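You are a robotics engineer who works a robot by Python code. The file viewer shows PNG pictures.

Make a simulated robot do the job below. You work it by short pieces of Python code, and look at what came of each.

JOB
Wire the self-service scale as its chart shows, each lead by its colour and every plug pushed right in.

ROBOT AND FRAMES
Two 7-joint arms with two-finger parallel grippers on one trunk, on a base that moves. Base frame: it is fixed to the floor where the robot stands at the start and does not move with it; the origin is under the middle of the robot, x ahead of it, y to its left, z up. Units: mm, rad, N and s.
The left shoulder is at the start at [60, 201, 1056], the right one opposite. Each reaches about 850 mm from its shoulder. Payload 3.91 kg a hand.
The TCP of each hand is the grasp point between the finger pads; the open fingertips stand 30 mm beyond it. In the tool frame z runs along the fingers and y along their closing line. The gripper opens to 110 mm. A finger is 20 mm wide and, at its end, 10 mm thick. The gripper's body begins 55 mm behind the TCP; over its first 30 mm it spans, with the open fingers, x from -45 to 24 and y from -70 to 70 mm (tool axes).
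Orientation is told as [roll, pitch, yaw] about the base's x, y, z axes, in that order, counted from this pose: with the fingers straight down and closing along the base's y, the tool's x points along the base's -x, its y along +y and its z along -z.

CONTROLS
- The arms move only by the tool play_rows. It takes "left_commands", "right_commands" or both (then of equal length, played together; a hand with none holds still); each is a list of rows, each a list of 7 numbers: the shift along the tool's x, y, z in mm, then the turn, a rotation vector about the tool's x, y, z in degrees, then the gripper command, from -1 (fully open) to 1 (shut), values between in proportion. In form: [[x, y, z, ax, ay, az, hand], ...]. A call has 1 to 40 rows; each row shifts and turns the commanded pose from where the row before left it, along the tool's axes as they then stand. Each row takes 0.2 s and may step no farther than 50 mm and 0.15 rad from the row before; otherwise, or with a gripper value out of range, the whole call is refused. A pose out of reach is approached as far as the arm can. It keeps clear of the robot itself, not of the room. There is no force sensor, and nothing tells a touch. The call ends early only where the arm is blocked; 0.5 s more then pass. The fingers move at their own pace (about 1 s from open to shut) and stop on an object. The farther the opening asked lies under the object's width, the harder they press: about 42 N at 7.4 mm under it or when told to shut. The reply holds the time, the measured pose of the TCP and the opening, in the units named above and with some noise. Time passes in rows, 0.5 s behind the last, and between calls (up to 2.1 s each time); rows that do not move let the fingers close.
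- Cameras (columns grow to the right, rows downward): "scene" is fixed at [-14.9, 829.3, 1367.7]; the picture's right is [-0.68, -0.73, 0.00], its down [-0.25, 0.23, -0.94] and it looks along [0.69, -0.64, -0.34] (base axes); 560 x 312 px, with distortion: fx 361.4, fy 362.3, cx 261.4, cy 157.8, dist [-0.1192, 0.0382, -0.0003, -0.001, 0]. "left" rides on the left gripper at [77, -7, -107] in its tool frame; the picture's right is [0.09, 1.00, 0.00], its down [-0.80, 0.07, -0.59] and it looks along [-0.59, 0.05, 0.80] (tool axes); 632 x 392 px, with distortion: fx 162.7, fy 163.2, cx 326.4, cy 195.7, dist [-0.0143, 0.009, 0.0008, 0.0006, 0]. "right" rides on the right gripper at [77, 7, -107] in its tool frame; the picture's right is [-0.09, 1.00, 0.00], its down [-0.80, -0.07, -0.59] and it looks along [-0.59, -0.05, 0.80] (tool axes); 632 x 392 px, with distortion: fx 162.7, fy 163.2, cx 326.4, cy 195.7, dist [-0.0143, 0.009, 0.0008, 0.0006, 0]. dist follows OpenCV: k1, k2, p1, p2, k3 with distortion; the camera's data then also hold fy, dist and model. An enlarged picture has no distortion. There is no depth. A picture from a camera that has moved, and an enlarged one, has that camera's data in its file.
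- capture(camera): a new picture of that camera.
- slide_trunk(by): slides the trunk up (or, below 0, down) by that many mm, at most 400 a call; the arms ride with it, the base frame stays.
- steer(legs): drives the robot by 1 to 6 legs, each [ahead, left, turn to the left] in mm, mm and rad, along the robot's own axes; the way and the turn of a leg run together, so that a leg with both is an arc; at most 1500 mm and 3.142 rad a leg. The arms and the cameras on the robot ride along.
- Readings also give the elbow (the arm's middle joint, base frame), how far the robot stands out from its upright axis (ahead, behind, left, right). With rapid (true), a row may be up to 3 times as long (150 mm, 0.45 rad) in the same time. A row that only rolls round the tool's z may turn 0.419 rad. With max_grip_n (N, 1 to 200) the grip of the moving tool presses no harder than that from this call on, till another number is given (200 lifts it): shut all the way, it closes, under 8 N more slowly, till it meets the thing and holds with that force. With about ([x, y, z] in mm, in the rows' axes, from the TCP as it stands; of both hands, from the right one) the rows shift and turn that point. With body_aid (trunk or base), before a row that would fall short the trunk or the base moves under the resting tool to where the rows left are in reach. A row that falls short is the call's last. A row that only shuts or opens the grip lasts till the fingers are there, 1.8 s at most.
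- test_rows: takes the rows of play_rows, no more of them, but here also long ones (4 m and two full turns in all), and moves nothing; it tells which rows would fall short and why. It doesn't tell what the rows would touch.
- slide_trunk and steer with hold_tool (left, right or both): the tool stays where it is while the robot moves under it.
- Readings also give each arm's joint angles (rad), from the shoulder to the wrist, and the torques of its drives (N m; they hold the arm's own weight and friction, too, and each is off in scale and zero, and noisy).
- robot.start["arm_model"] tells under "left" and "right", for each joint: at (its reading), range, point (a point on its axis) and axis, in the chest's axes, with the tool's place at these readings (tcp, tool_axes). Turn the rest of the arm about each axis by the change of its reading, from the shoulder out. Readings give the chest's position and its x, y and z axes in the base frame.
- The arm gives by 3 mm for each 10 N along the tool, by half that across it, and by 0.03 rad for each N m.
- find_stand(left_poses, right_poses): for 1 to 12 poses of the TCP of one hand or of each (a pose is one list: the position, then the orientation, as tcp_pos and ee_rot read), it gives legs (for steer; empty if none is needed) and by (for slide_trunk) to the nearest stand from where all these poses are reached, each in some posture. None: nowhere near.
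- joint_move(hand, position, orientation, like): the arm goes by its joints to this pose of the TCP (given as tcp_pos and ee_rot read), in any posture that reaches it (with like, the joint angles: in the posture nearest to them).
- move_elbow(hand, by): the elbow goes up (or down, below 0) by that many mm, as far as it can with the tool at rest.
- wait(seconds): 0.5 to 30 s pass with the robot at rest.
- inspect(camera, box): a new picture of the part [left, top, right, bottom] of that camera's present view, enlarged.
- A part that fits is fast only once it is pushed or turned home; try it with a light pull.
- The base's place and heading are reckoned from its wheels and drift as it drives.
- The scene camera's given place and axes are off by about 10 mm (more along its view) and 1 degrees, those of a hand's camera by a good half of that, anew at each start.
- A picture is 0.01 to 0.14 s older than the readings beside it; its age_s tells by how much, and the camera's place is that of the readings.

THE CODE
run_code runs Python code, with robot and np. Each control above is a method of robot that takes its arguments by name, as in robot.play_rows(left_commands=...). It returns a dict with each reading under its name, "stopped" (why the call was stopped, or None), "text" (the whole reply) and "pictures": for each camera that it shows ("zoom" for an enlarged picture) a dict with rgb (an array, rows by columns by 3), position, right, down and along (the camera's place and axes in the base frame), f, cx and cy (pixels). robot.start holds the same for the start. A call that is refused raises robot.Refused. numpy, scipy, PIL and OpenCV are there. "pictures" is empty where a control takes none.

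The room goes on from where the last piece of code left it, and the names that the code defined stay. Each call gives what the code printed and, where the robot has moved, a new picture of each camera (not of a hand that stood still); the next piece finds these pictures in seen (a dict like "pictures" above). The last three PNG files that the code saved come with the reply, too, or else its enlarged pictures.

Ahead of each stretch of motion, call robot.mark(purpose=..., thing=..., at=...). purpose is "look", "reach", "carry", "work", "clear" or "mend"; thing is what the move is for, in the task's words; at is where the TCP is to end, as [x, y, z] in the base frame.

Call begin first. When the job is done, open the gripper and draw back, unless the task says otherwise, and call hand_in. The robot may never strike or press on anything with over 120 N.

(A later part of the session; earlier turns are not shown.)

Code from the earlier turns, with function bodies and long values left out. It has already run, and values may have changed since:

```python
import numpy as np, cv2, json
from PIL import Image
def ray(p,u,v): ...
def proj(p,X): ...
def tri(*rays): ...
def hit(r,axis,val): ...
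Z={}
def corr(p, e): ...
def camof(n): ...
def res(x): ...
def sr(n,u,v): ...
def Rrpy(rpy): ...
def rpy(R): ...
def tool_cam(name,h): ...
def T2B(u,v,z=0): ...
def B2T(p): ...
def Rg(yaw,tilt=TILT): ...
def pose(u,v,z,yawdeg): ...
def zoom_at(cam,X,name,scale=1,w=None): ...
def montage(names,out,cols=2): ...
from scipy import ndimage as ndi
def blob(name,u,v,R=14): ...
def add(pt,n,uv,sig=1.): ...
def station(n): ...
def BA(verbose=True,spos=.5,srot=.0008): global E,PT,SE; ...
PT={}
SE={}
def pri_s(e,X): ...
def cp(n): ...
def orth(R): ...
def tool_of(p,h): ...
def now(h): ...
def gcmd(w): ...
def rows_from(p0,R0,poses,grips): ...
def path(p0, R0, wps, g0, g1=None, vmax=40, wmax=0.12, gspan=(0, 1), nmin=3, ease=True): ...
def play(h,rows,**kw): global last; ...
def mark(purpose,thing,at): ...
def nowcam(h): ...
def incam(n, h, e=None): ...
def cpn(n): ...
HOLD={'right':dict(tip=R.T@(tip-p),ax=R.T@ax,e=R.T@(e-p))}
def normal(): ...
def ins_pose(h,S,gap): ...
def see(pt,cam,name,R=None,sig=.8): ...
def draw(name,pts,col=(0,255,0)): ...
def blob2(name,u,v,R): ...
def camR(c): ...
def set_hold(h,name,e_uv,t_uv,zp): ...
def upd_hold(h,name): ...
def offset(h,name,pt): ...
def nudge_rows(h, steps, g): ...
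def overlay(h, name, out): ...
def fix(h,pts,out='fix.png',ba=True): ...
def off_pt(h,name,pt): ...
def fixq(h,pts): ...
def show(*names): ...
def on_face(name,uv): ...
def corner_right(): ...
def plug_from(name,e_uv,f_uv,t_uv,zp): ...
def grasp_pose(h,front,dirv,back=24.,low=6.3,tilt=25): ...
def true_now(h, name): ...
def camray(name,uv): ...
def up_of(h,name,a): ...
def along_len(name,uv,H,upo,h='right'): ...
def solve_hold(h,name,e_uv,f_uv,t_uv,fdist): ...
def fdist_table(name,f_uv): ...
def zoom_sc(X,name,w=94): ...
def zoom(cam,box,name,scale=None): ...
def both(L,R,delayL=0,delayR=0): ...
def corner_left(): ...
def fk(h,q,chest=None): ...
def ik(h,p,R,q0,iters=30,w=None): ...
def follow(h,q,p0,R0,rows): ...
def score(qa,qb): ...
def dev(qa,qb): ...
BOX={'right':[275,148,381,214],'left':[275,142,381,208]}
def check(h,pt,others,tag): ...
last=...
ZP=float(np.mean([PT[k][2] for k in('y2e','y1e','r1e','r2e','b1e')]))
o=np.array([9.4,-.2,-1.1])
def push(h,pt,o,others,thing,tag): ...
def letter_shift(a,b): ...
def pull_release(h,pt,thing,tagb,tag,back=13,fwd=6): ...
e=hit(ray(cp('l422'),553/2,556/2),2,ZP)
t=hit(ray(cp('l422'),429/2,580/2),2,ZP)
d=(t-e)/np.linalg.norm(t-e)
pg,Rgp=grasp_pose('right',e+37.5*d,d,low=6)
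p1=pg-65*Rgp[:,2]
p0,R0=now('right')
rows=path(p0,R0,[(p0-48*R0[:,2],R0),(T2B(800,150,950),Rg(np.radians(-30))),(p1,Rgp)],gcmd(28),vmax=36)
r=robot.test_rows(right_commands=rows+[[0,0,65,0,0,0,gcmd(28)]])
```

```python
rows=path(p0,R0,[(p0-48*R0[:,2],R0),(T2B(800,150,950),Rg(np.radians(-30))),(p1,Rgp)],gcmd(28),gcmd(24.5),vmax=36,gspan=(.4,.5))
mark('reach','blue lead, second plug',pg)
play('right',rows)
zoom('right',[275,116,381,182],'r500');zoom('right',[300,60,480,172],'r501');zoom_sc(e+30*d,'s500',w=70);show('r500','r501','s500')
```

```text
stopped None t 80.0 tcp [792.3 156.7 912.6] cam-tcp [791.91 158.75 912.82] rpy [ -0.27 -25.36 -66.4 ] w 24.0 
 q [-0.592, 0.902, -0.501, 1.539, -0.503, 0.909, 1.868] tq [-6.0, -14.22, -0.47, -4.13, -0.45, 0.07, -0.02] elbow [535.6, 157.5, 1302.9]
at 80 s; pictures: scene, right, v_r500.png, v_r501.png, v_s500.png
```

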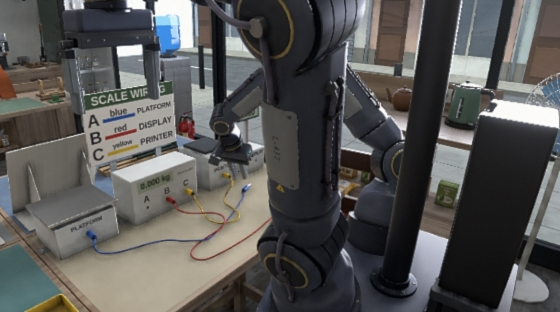

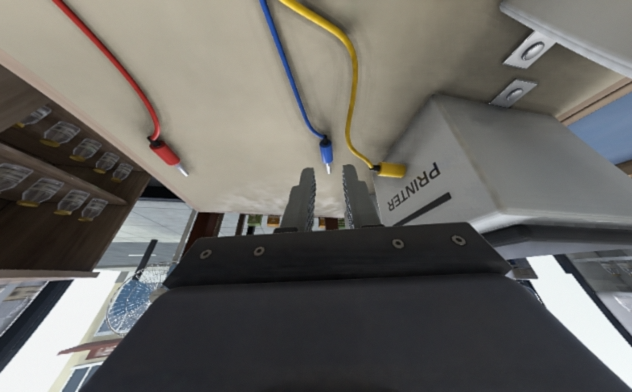

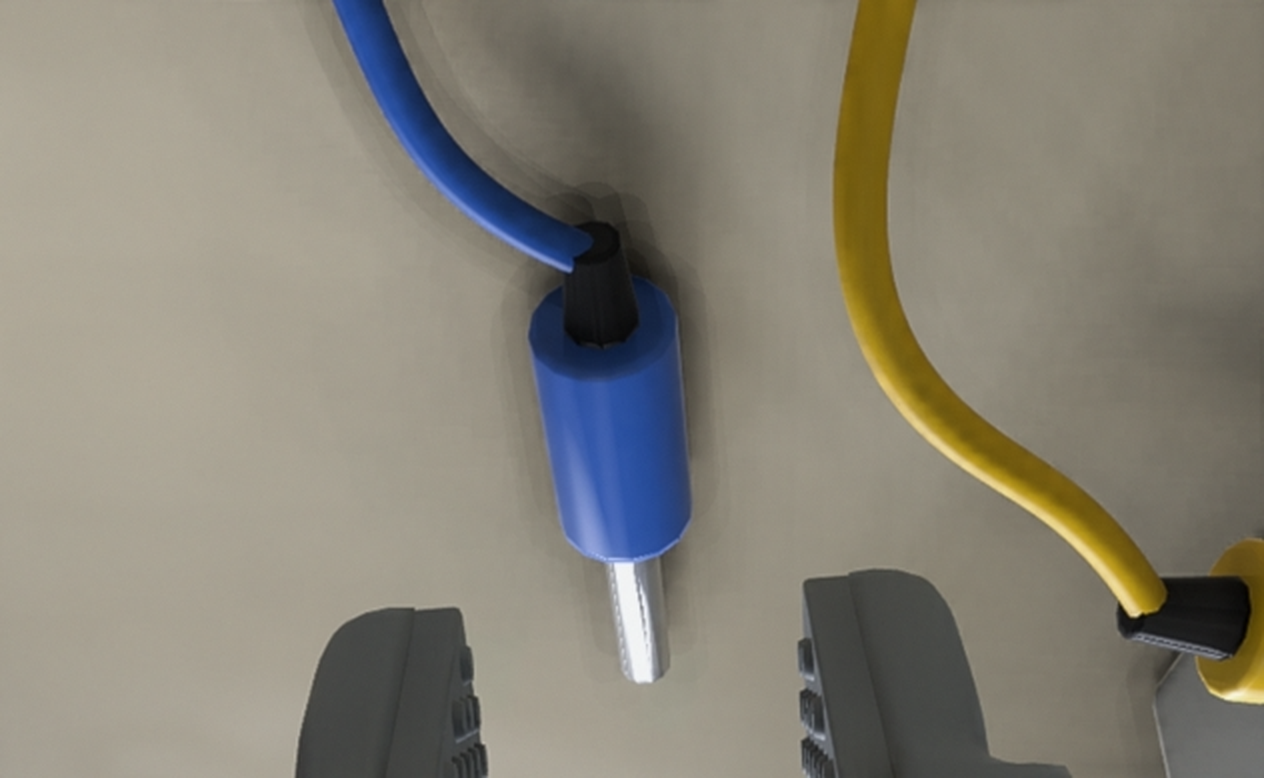

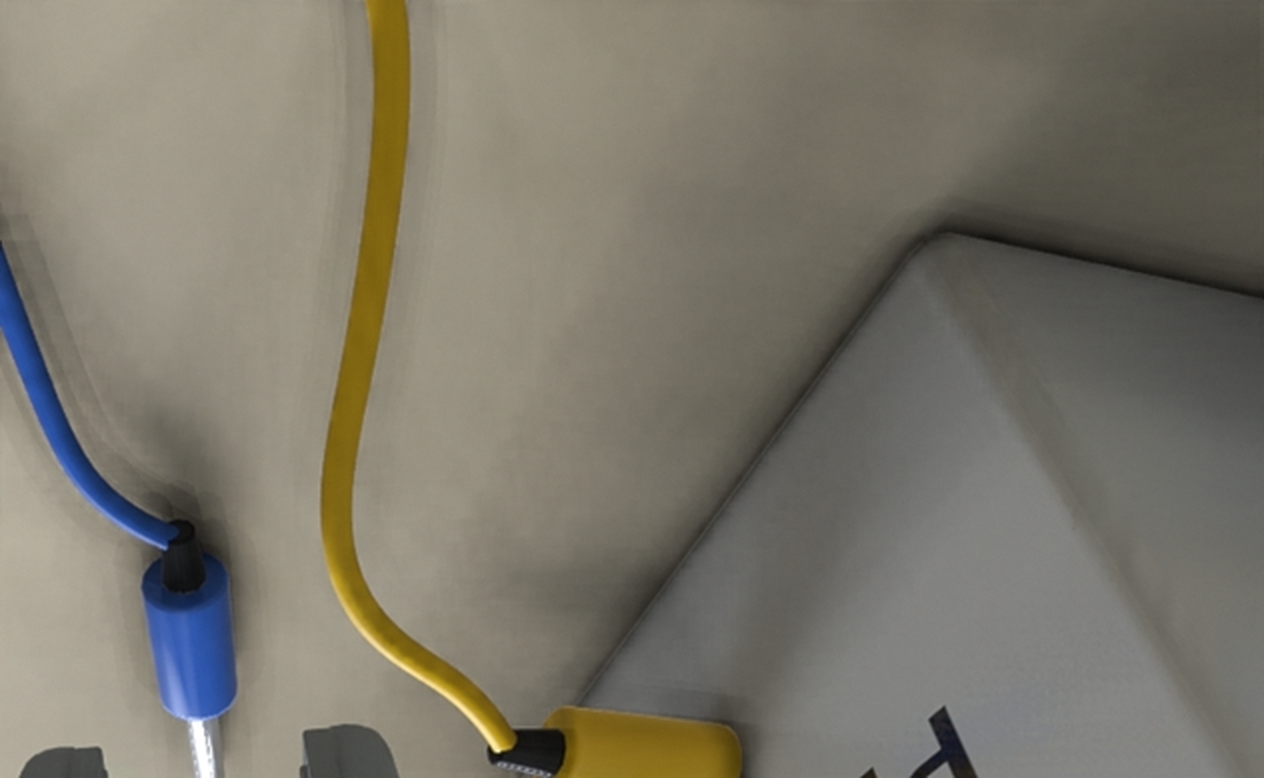

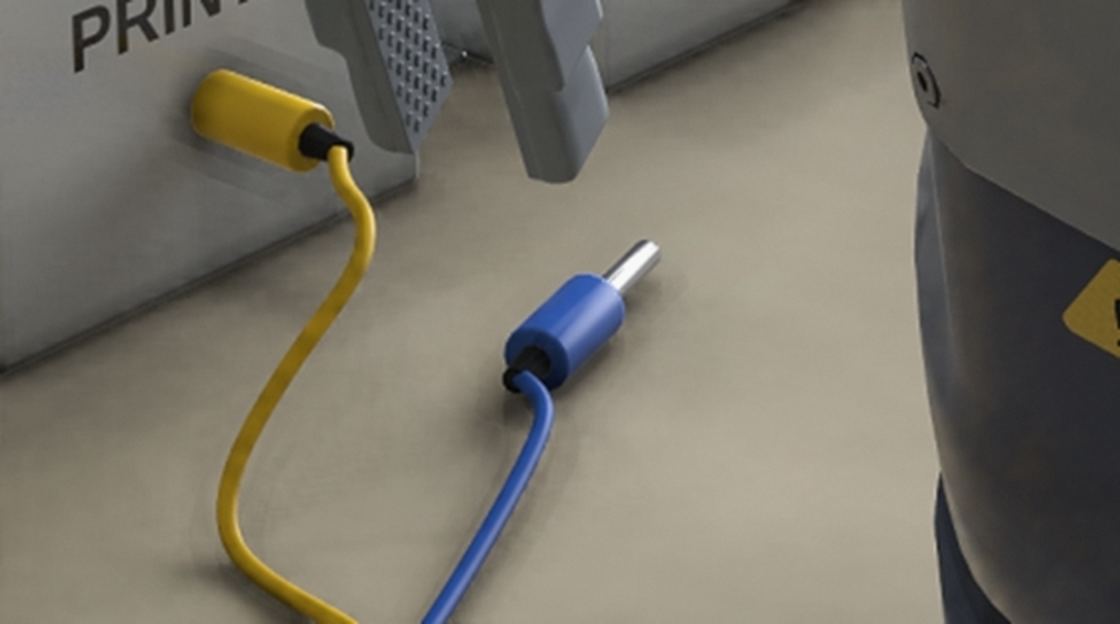

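```python
add('Pe','r500',(1128/2,618/2),2);add('Pe','s500',(346/2,151/2),1.5)
add('BBe','r500',(595/2,242/2),1);add('BBe','s500',(513/2,379/2),1.2);add('BBt','r500',(644/2,675/2),2);add('BBt','s500',(650/2,247/2),2)
zoom('right',[125,120,231,186],'r502');print(proj(cpn('r502'),PT['r1e']))
BA(verbose=False,spos=.9,srot=.0012);print(SE[station('r500')],PT['BBe'],PT['BBt'],ZP)
e,f,t=plug_from('r500',(595/2,242/2),(630/2,562/2),(644/2,675/2),ZP)
pg,Rgp=grasp_pose('right',f,t-e,low=6.0)
cr=np.array([(1143,605),(1090,530),(1020,475),(940,425),(885,360),(862,260),(862,150),(885,10)])/2
cs=np.array([(338,152),(345,185),(365,220),(362,260),(335,305),(300,350),(265,405),(235,465),(228,510),(240,555),(290,590)])/2
csd=np.concatenate([np.linspace(a,b,12,endpoint=False) for a,b in zip(cs[:-1],cs[1:])]);RS=[ray(cp('s500'),*u) for u in csd]
for u in cr:
    r_=ray(cp('r500'),*u);best=min((tri(r_,s_) for s_ in RS),key=lambda a:a[1][0]);print(B2T(best[0]),'tool at grasp',Rgp.T@(best[0]-pg),best[1])
p0,R0=true_now('right','r500');print(R0.T@(pg-p0),np.degrees(rpy(Rgp)))
```

```text
[158.7  103.68]
[-0.52 -0.81  0.03  0.   -0.   -0.  ] [796.46 141.86 828.88] [823.48  80.44 829.82] 828.783821977343
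e [796.49 141.82 828.78] f [811.81 107.48 836.28] t [824.01  79.06 828.78] lens 37.596879562689544 68.52041293262056
[859.5   30.49 863.13] tool at grasp [-11.47  48.66  -6.42] [0.0, 0.0]
[852.52  35.78 859.62] tool at grasp [-3.64 43.41 -6.19] [0.0, 0.0]
[841.76  44.64 862.69] tool at grasp [  5.46  35.5  -13.83] [0.0, 0.0]
[827.2   61.13 874.89] tool at grasp [ 18.31  26.05 -33.28] [0.0, 0.0]
[824.32  59.65 867.4 ] tool at grasp [ 20.9   22.87 -26.23] [0.0, 0.0]
[821.93  63.55 861.46] tool at grasp [ 27.41  21.64 -22.7 ] [0.1, 0.1]
[819.75  70.69 858.87] tool at grasp [ 35.26  21.51 -23.51] [0.1, 0.1]
[819.67  78.21 853.54] tool at grasp [ 44.09  23.5  -21.75] [0.0, 0.0]
[ 0.77 -2.14 65.57] [  0.   -25.   -66.33]
at 80 s; pictures: 459_zoom.png
```

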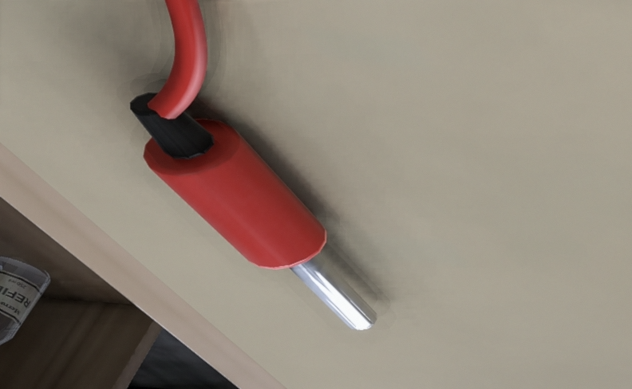

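```python
mark('reach','blue lead, second plug',pg)
play('right',path(p0,R0,[(pg,Rgp)],gcmd(24.5),vmax=20)+[[0,0,0,0,0,0,gcmd(24.5)],[0,0,0,0,0,0,1]])
zoom('right',BOX['right'],'r510');zoom('right',[345,170,451,236],'r511');zoom_sc(e+30*d,'s510',w=70);show('r510','r511','s510')
```

```text
stopped None t 82.1 tcp [800.9 130.6 851.6] cam-tcp [801.77 132.17 852.49] rpy [  0.58 -24.89 -66.77] w 12.7 
 q [-0.51, 1.004, -0.52, 1.562, -0.518, 0.738, 1.885] tq [-6.23, -14.52, -1.05, -4.08, -0.33, 0.16, -0.03] elbow [562.8, 160.8, 1273.2]
at 82 s; pictures: scene, right, v_r510.png, v_r511.png, v_s510.png
```

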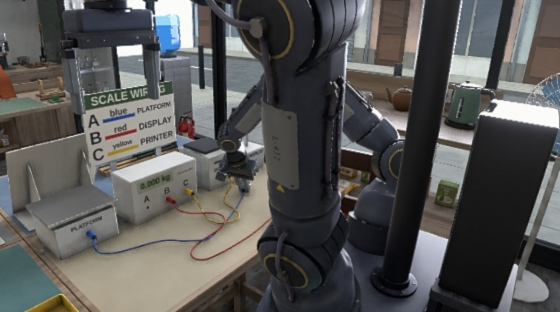

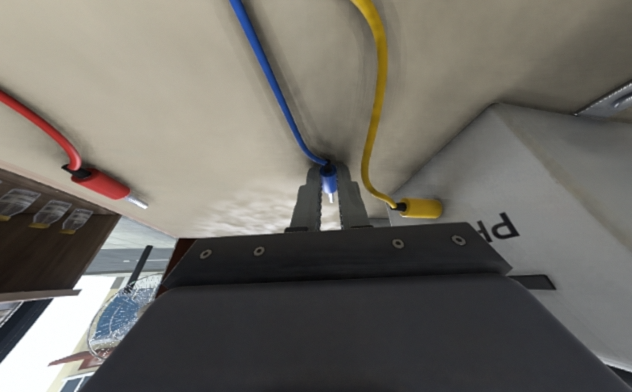

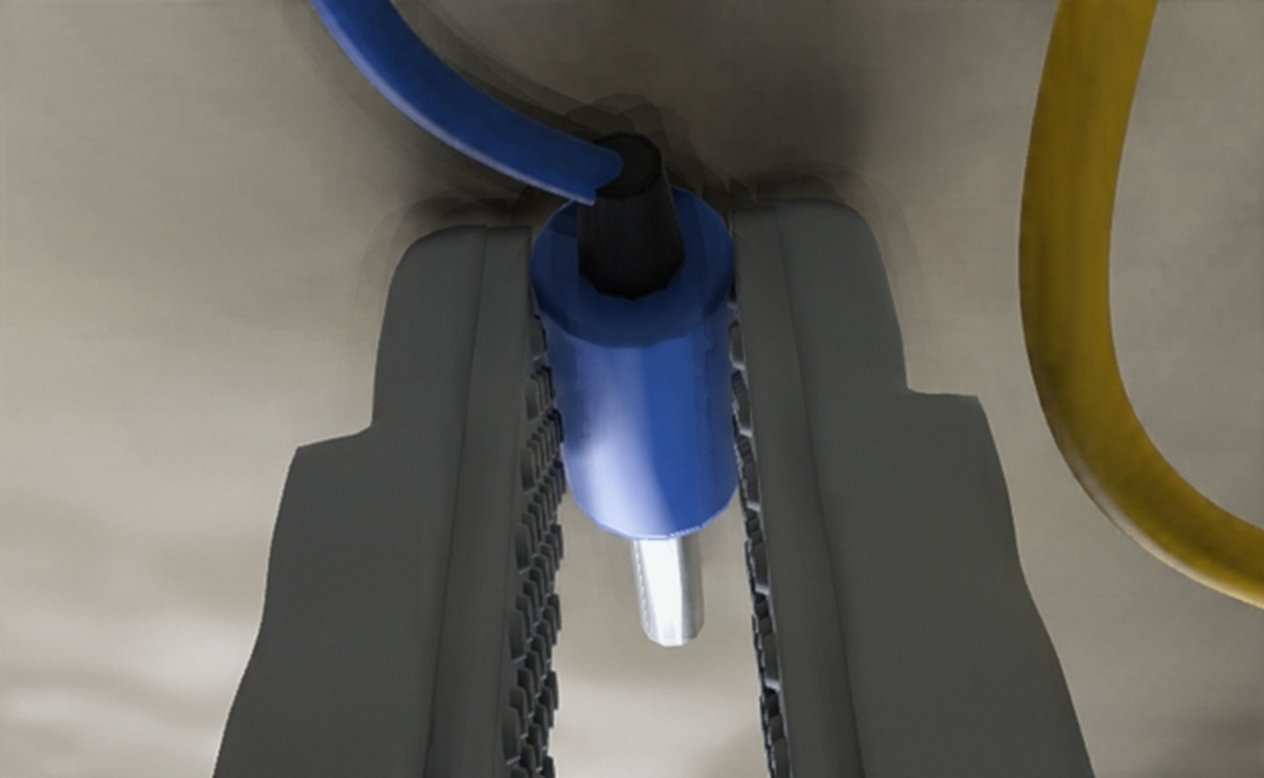

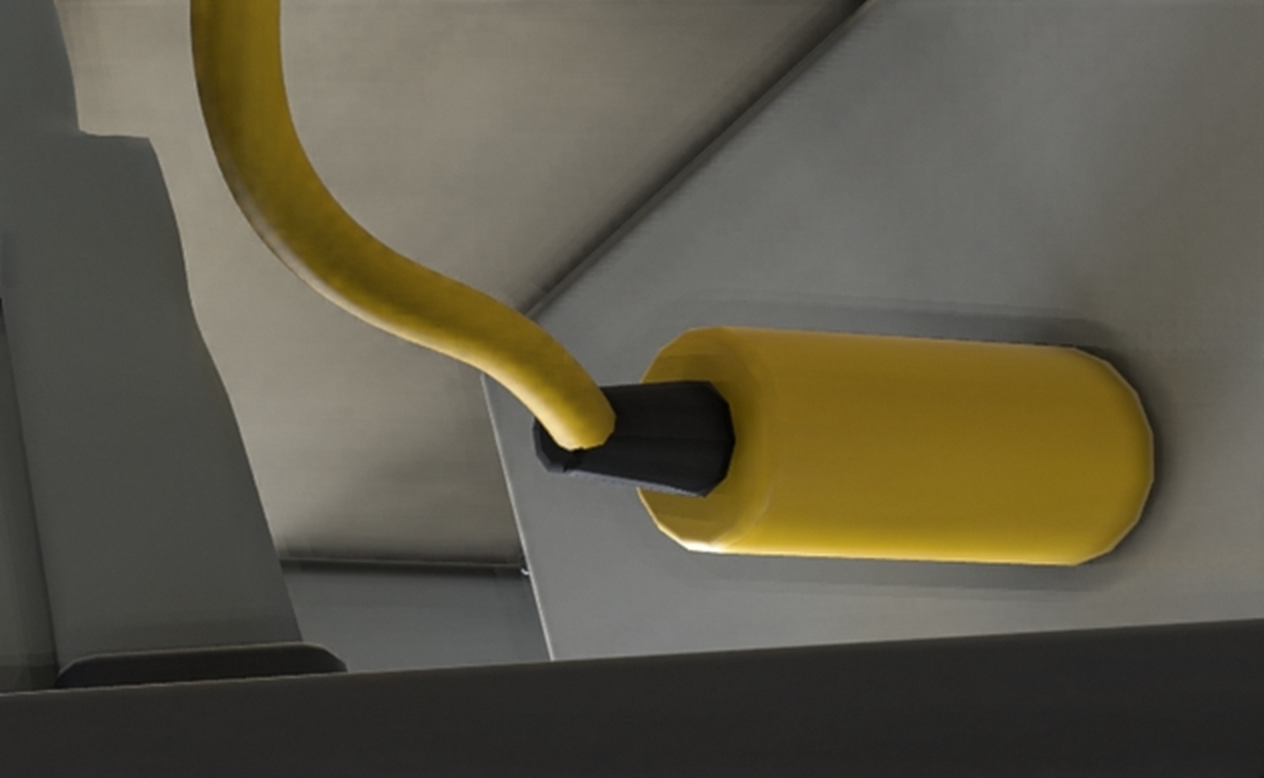

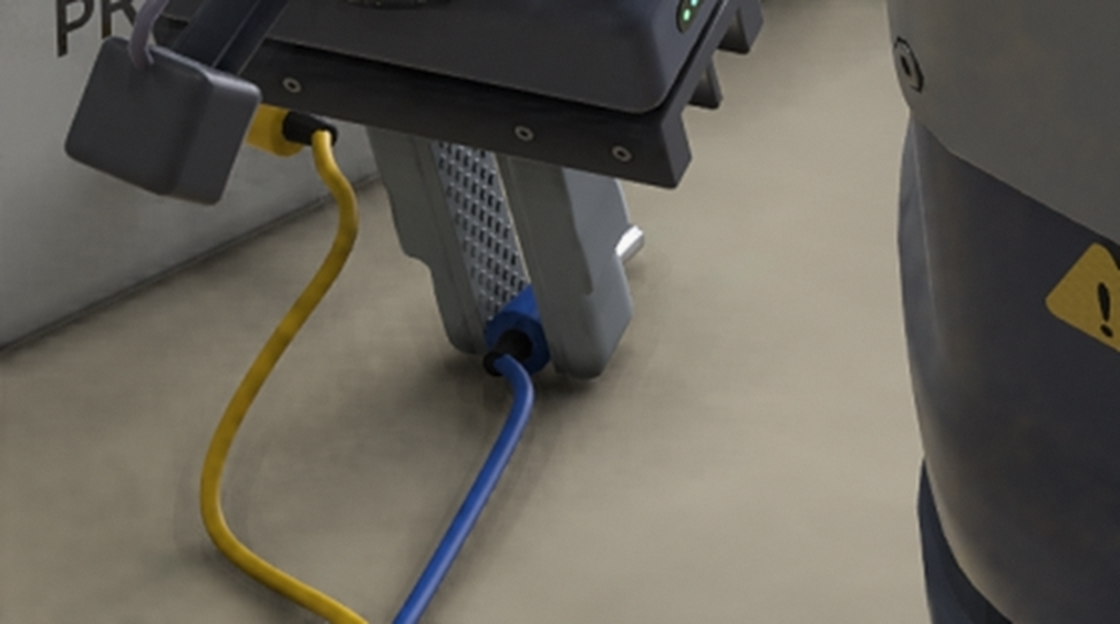

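```python
add('Pe','r511',(557/2,440/2),3);BA(verbose=False,spos=.9,srot=.0012);fd=fdist_table('r510',(325.5,270.5));print(fd,np.degrees(rpy(true_now('right','r510')[1])))
solve_hold('right','r510',(624/2,165/2),(651/2,541/2),(674/2,646/2),(fd-.7+156.4)/2)
p2,R2=ins_pose('right',PT['A'],8.5);p0,R0=now('right')
wps=[(p0+T2B(-14,2,18),R0),(T2B(680,45,895),Rg(np.radians(-62))),(T2B(605,160,1010),Rg(np.radians(-38))),(T2B(630,310,1070),Rg(np.radians(-8)))]
rows=path(p0,R0,wps,1,vmax=32)
pl_,Rl_=wps[-1];rows2=path(pl_,Rl_,[(T2B(760,345,965),R2),(p2-22*normal()+np.array([0,2,12]),R2),(p2,R2)],1,vmax=30)
r=robot.test_rows(right_commands=rows+rows2+[list(np.r_[R2.T@normal()*45,0,0,0,1])]);print(len(rows),len(rows2),r['text'])
if r['text'].startswith('every'):
    mark('carry','blue lead, plug for A',p2);play('right',rows)
    zoom('left',[105,85,275,191],'l520');zoom('scene',[130,145,290,280],'s520');show('l520','s520')
```

```text
156.32597267690934 [  0.57 -24.88 -66.78]
res [-0.25 -0.24  1.68  0.52 -0.43 -0.27  0.09] tip [-42.47   0.19  45.  ] e [19.07  0.49 16.07] pitch 25.171694555368298 yaw -0.25408771331667895
18 12 every row is in reach
stopped None t 86.3 tcp [ 581.2  390.9 1070.7] cam-tcp [ 584.06  391.41 1071.72] rpy [ -0.25 -24.76  -7.76] w 12.7 
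 q [-1.206, 0.59, -0.232, 1.691, -0.536, 1.098, 1.504] tq [-3.08, -10.24, 0.39, -5.18, -0.49, -0.04, -0.01] elbow [382.0, 139.2, 1376.0]
at 86 s; pictures: scene, right, v_l520.png, v_s520.png
```

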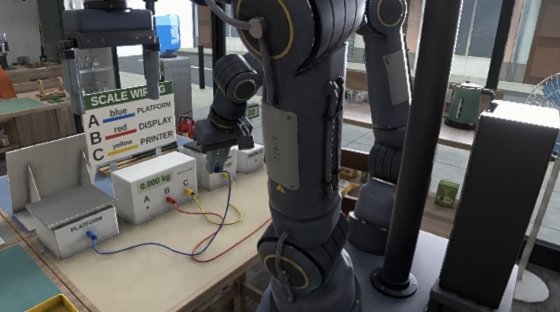

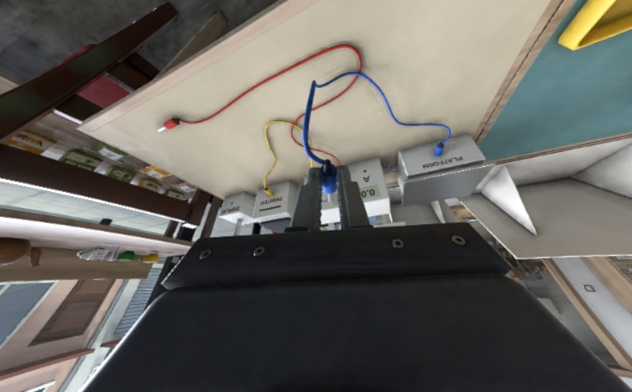

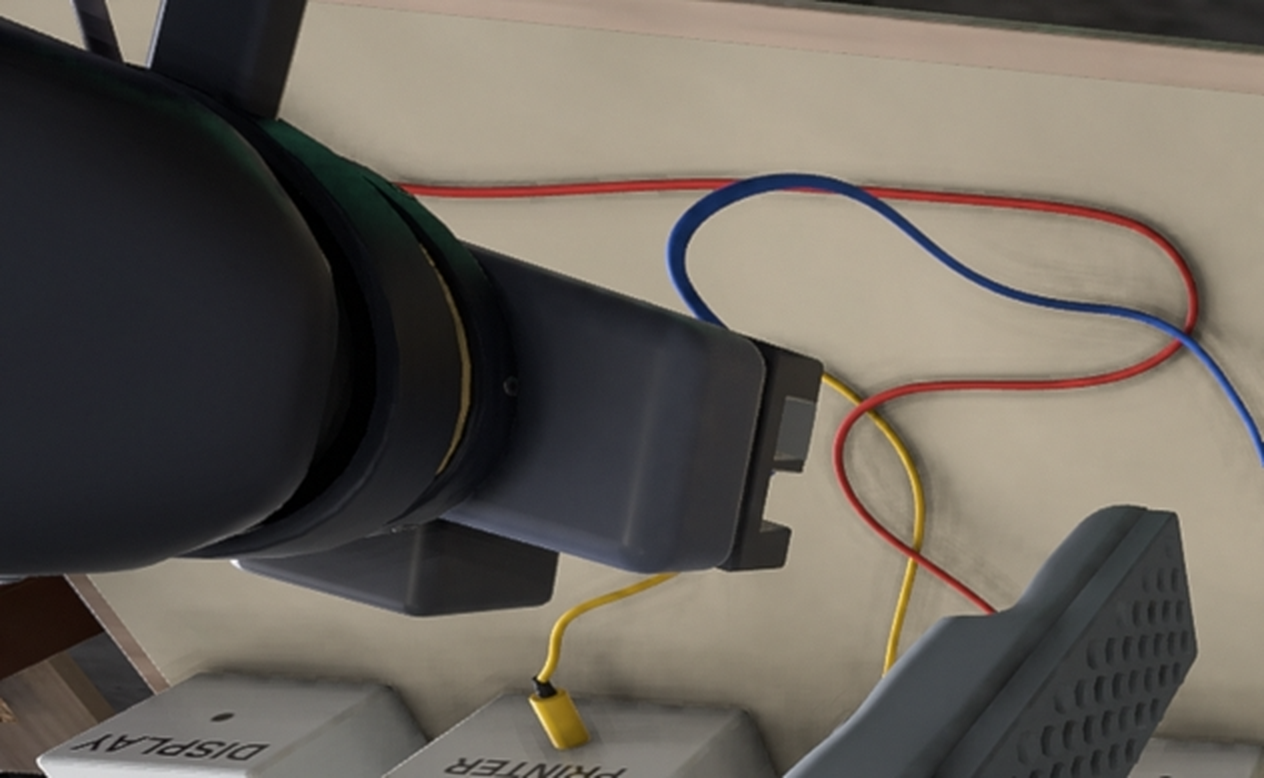

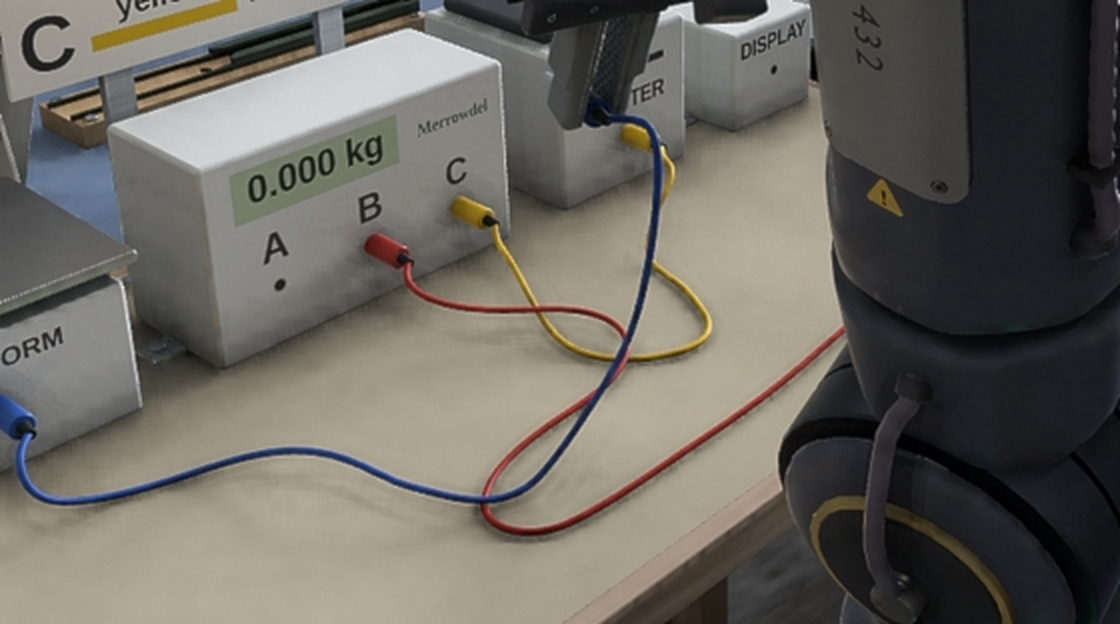

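```python
upd_hold('right','r510');p2,R2=ins_pose('right',PT['A'],8.5);p0,R0=now('right');p0=(p0+np.array(last['right_tcp_pos']))/2
rows=path(p0,R0,[(T2B(735,375,990),R2),(p2-22*normal()+np.array([0,4,14]),R2),(p2,R2)],1,vmax=30)
r=robot.test_rows(right_commands=rows+[list(np.r_[R2.T@normal()*45,0,0,0,1])]);print(len(rows),r['text'])
def hole_fit(name,pt):
    c=cpn(name);g=ndi.gaussian_filter(Z[name]['rgb'].astype(float).mean(2),.6);n=normal();Y=np.array([-n[1],n[0],0]);U=np.array([0,0,1.])
    th=np.radians(np.arange(-5,186,6));best=None
    def ring(r): return np.array([proj(c,PT[pt]+r*(np.cos(t)*Y+np.sin(t)*U)) for t in th])
    c0=proj(c,PT[pt])
    for r in(3.4,3.5,3.6,3.7,3.8):
        a=ring(r-.25);b=ring(r+.25)
        for du in np.arange(-22,22.1,.5):
            for dv in np.arange(-22,22.1,.5):
                s=(ndi.map_coordinates(g,[b[:,1]+dv,b[:,0]+du],order=1)-ndi.map_coordinates(g,[a[:,1]+dv,a[:,0]+du],order=1)).mean()
                if best is None or s>best[0]: best=(s,r,du,dv)
    print('hole fit',best);return c0+np.array(best[2:])
def check2(h,pt,others,tag):
    nm=h[0]+tag;zoom(h,BOX[h],nm);add(pt,nm,hole_fit(nm,pt),.7)
    if others: fix(h,others)
    else: BA(verbose=False,spos=.9,srot=.0012)
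    o=off_pt(h,nm,pt);print('gap,left,up',o,'station',SE[station(nm)][:3]);overlay(h,nm,'ov.png')
    zoom_sc(PT[pt]-20*normal(),'s'+tag);c=cp(nm)
    ims=draw('s'+tag,[proj(cp('s'+tag),c['position']+camR(c)@HOLD[h][k]) for k in('ce','ctip')])
    Image.fromarray(ims[90:230,210:420]).resize((840,560),Image.BICUBIC).save('sv.png');show(nm);return o
if r['text'].startswith('every'):
    mark('carry','blue lead, plug for A',p2);play('right',rows)
    o=check2('right','A',[],'530')
```

```text
12 every row is in reach
stopped None t 89.0 tcp [779.  436.7 884.5] cam-tcp [779.68 438.31 885.06] rpy [ -0.03 -25.15   8.29] w 12.7 
 q [-0.744, 1.131, -0.202, 1.316, -0.609, 0.634, 1.072] tq [-5.46, -17.19, 0.44, -4.85, -0.28, -0.28, 0.01] elbow [533.0, 233.6, 1260.3]
hole fit (np.float64(66.32214552013282), 3.7, np.float64(6.0), np.float64(0.5))
axis off (left,up) deg [ 0.2  -0.02]
gap,left,up [ 7.35 -0.67  0.58] station [-0.99 -0.09  0.03]
at 89 s; pictures: scene, right, ov.png, sv.png, v_r530.png
```

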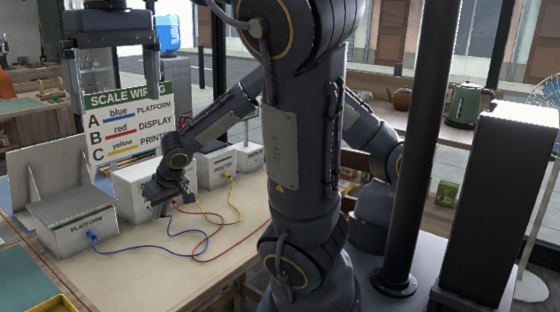

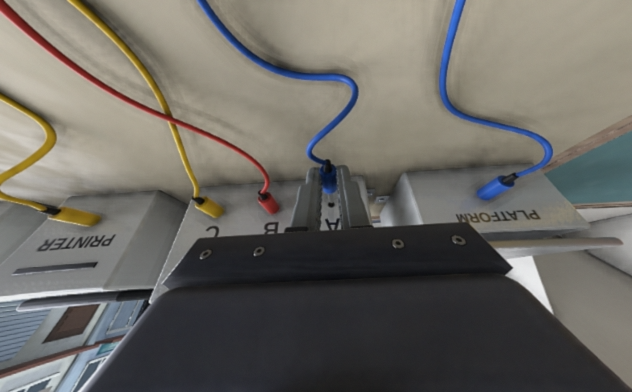

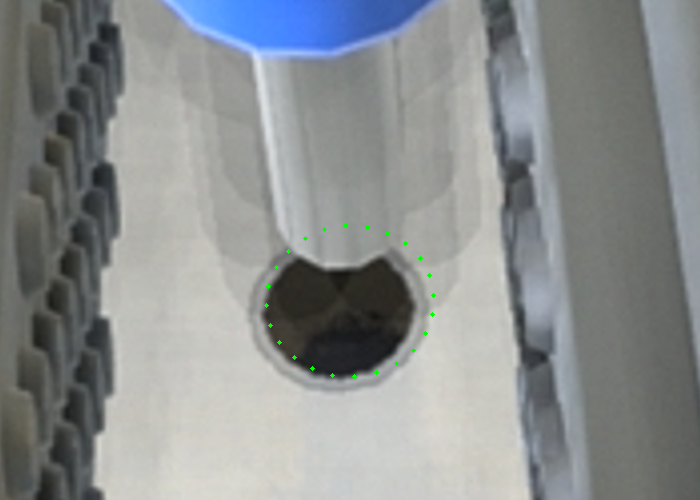

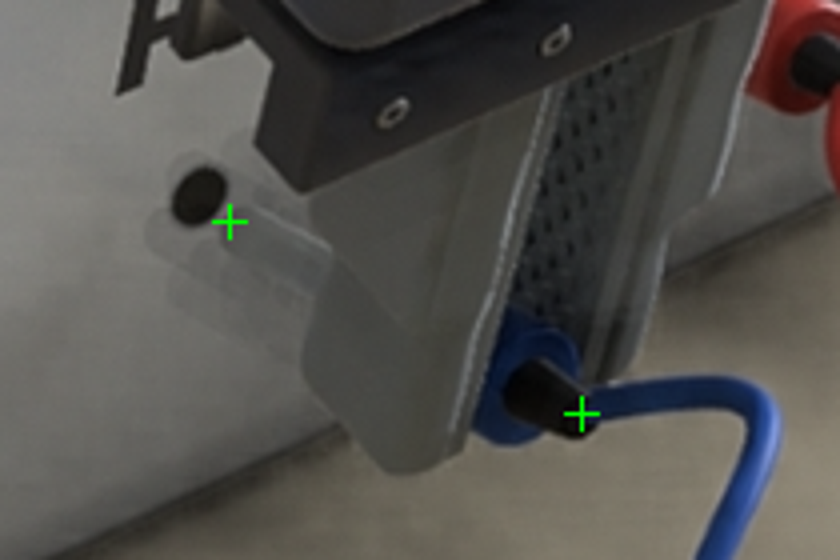

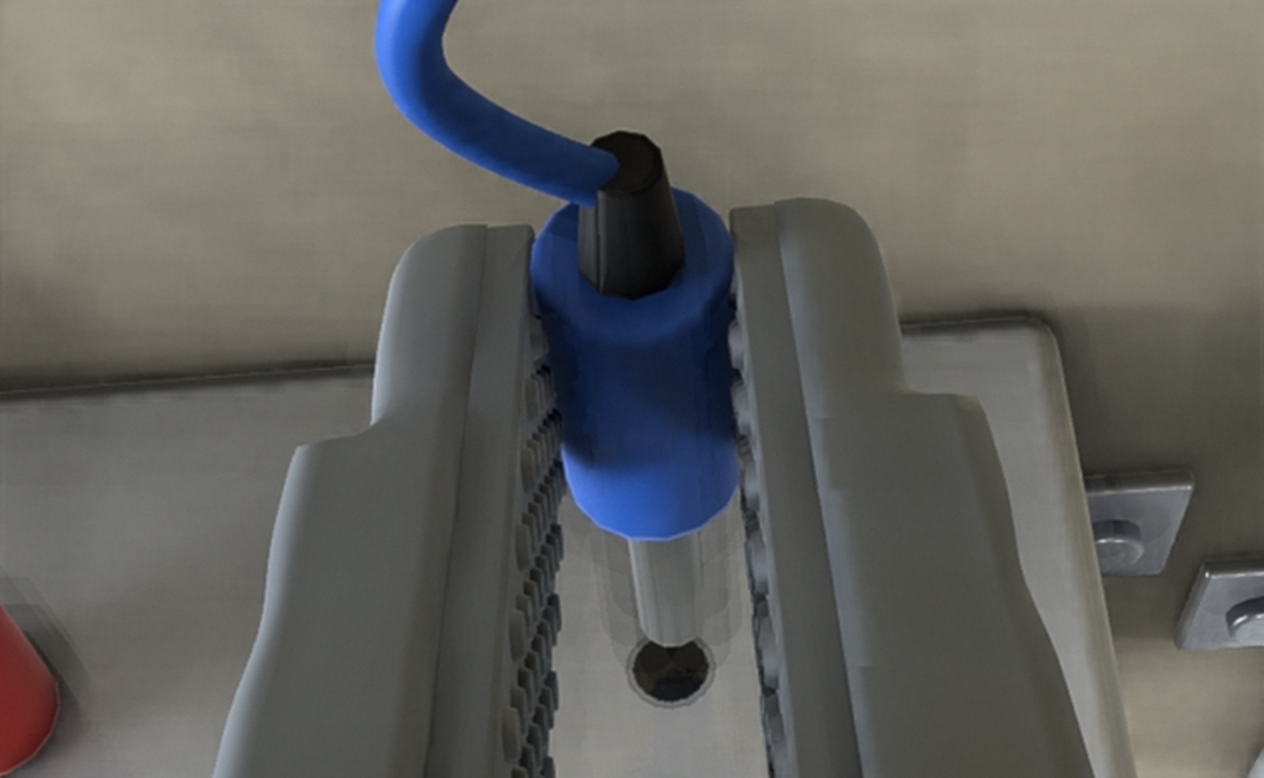

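```python
T0=last['right_joint torques'][5]
push('right','A',o,[],'blue lead, plug into A','531')
ims=draw('s531b',[proj(cp('s531b'),PT[k]-37.7*normal()) for k in('A','B')]);Image.fromarray(ims[60:220,230:480]).resize((1000,640),Image.BICUBIC).save('sv.png')
```

```text
stopped None t 90.7 tcp [794.2 438.  886.6] cam-tcp [794.03 438.17 887.72] rpy [ -0.04 -25.27   8.26] w 12.7 
 q [-0.712, 1.152, -0.187, 1.255, -0.6, 0.66, 1.031] tq [-5.65, -17.26, 0.53, -5.26, -0.3, -0.25, 0.0] elbow [539.9, 231.5, 1254.6]
axis off (left,up) deg [0.19 0.1 ]
started [-6.98  0.41 -2.32] dtq 0.030000000000000027
stopped None t 92.2 tcp [816.8 442.1 886.4] cam-tcp [816.56 441.55 886.54] rpy [ -0.24 -24.07   7.99] w 12.7 
 q [-0.654, 1.204, -0.15, 1.117, -0.572, 0.74, 0.948] tq [-1.92, -20.75, -2.67, -11.34, -1.99, -2.9, -0.16] elbow [552.7, 232.3, 1233.5]
axis off (left,up) deg [-0.17 -1.09]
pressed [-29.28   0.56   0.06] dtq -2.62
at 92 s; pictures: scene, right, chk.png, sv.png
```

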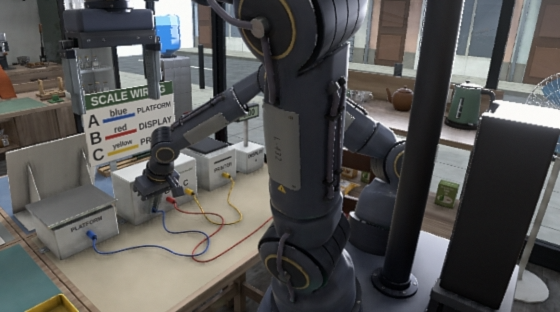

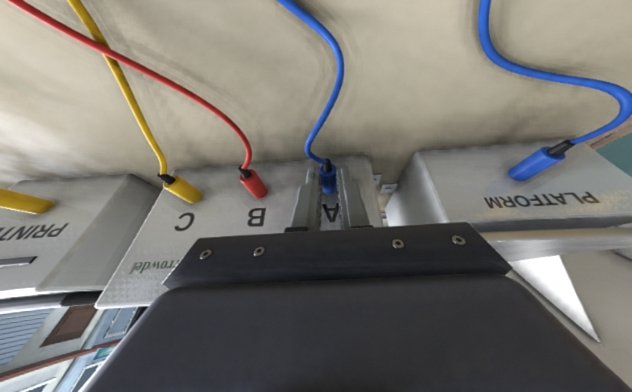

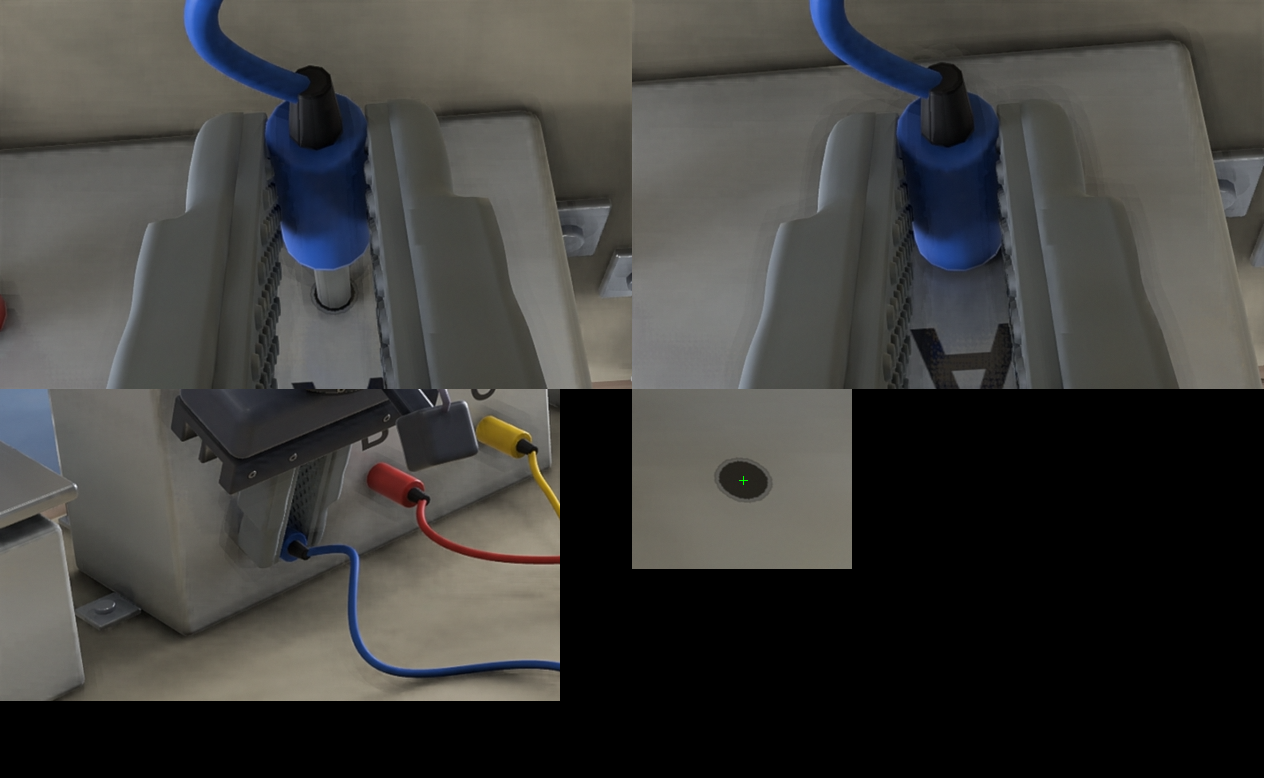

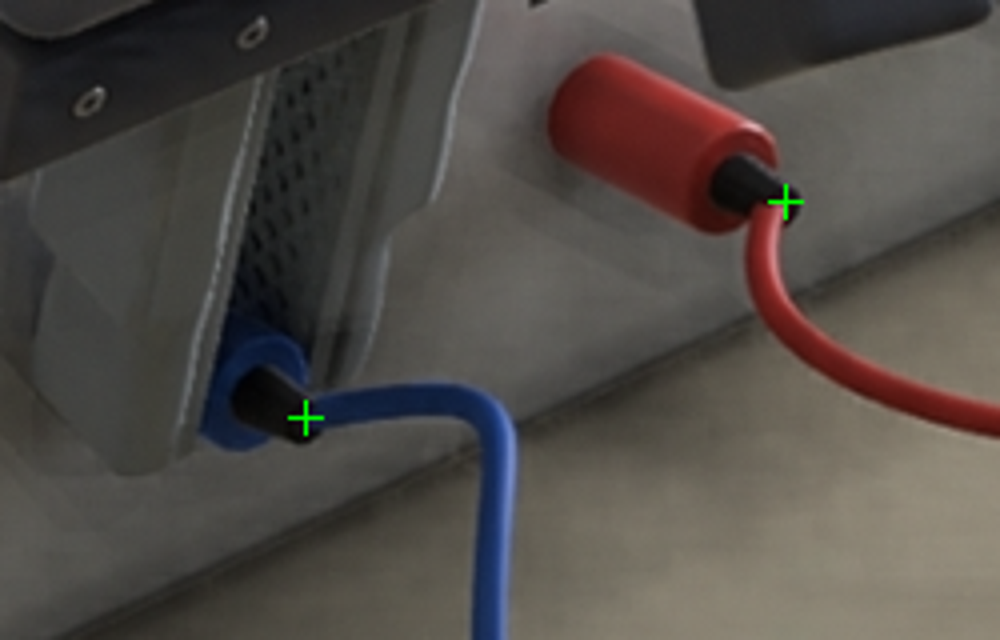

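```python
ok=pull_release('right','A','blue lead, plug in A','531','532',back=14.5,fwd=6.5)
zoom('left',[105,85,275,191],'l532');show('l532')
```

```text
stopped None t 93.3 tcp [814.8 440.5 886.5] cam-tcp [815.79 441.26 885.82] rpy [  0.17 -25.73   8.23] w 12.7 
 q [-0.679, 1.183, -0.178, 1.176, -0.592, 0.681, 0.988] tq [-7.92, -17.2, 2.34, -2.95, 0.44, 0.87, 0.01] elbow [545.6, 232.0, 1244.6]
letter shift (np.int64(2), np.int64(1), 0.98)
stopped None t 94.3 tcp [818.9 441.2 884.8] cam-tcp [817.48 442.34 885.14] rpy [  0.24 -24.8    8.02] w 28.2 
 q [-0.665, 1.196, -0.164, 1.147, -0.579, 0.703, 0.969] tq [-5.37, -18.43, 1.11, -5.01, -0.28, -0.32, -0.05] elbow [551.0, 235.1, 1239.4]
at 94 s; pictures: scene, right, chk.png, v_l532.png
```

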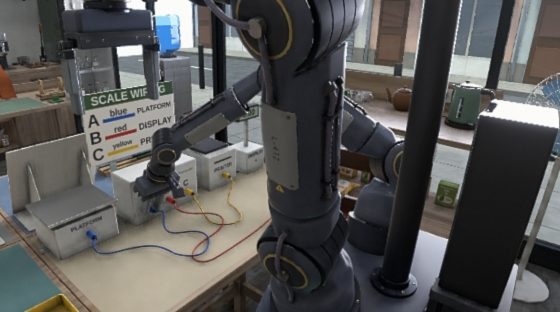

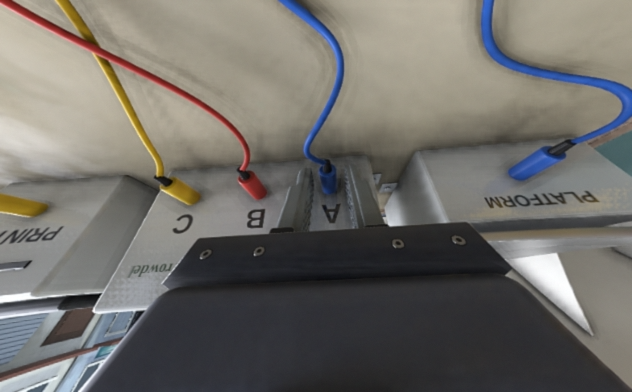

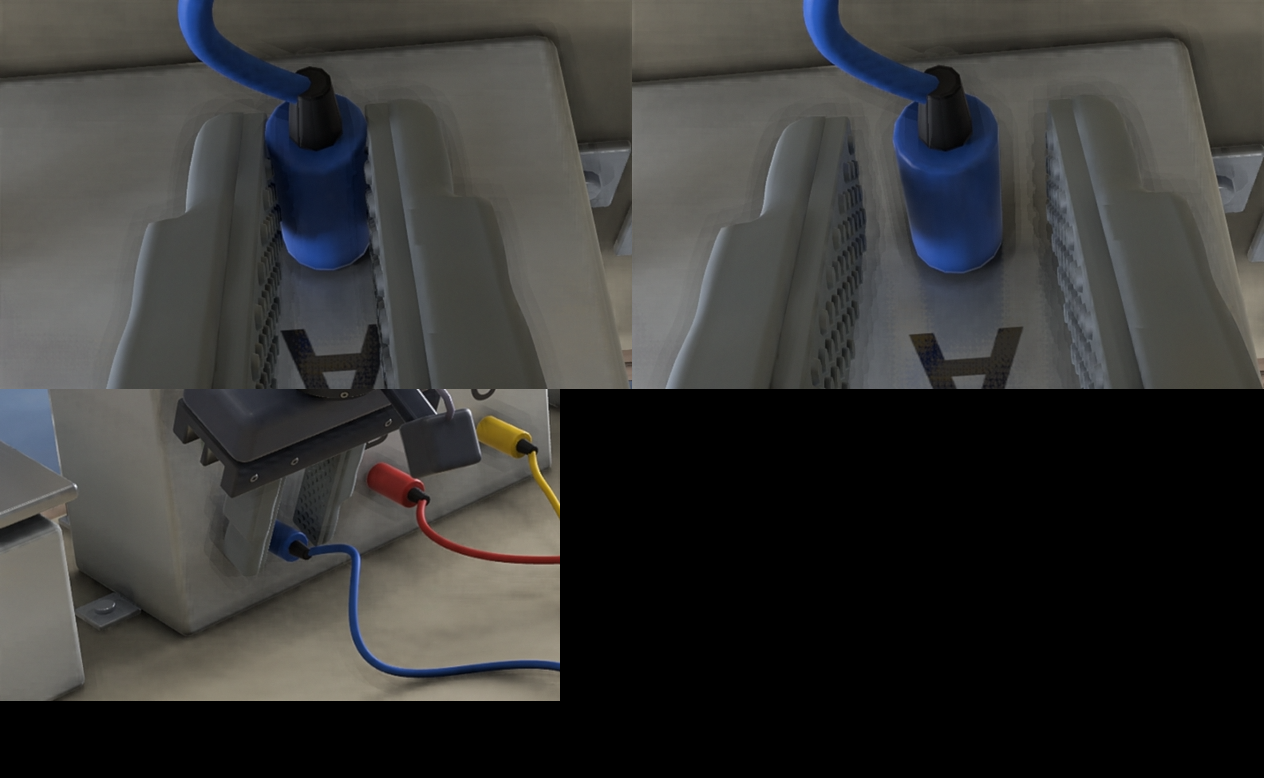

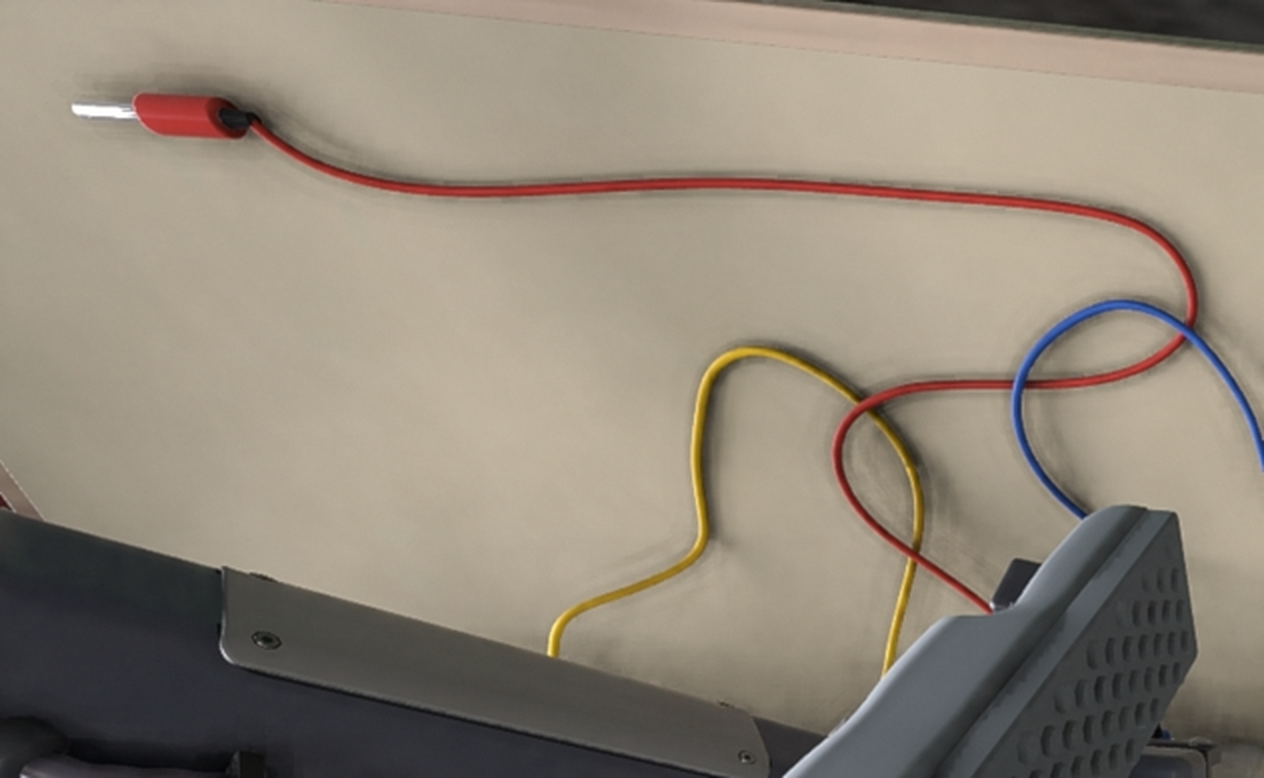

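```python
print(hit(ray(cp('l532'),255/2,119/2),2,ZP),PT['r1e'],hit(ray(cp('l532'),72/2,109/2),2,ZP),PT['r1t'])
d=PT['r1t']-PT['r1e'];d[2]=0;d/=np.linalg.norm(d)
pg,Rgp=grasp_pose('right',PT['r1e']+37.3*d,d,low=6);p1=pg-55*Rgp[:,2]
p0,R0=now('right')
rows=path(p0,R0,[(p0-50*R0[:,2],R0),(T2B(720,170,965),Rg(np.radians(-40))),(p1,Rgp)],gcmd(28),vmax=38)
p2,R2=ins_pose('right',PT['DIS'],8.5)
rows2=path(pg,Rgp,[(pg+np.array([2,2,30]),Rgp),(T2B(740,-90,905),Rg(np.radians(-30))),(p2-22*normal()+np.array([0,0,5]),R2),(p2,R2)],1,vmax=30)
r=robot.test_rows(right_commands=rows+[[0,0,55,0,0,0,gcmd(28)]]+rows2+[list(np.r_[R2.T@normal()*45,0,0,0,1])]);print(len(rows),r['text'])
if r['text'].startswith('every'):
    mark('reach','red lead, second plug',pg);play('right',rows)
    zoom('right',[275,120,381,186],'r600');show('r600')
```

```text
[619.36  83.46 828.78] [618.75  83.66 828.19] [631.5   14.22 828.78] [630.32  17.18 828.26]
18 every row is in reach
stopped None t 98.3 tcp [615.   95.9 900.7] cam-tcp [616.35  97.21 899.87] rpy [  0.46 -25.17 -80.2 ] w 28.2 
 q [-0.941, 0.714, -0.784, 2.19, -0.48, 0.651, 2.199] tq [-3.91, -7.84, -1.14, -2.94, -0.33, 0.29, -0.07] elbow [441.7, 156.8, 1357.7]
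at 98 s; pictures: scene, right, v_r600.png
```

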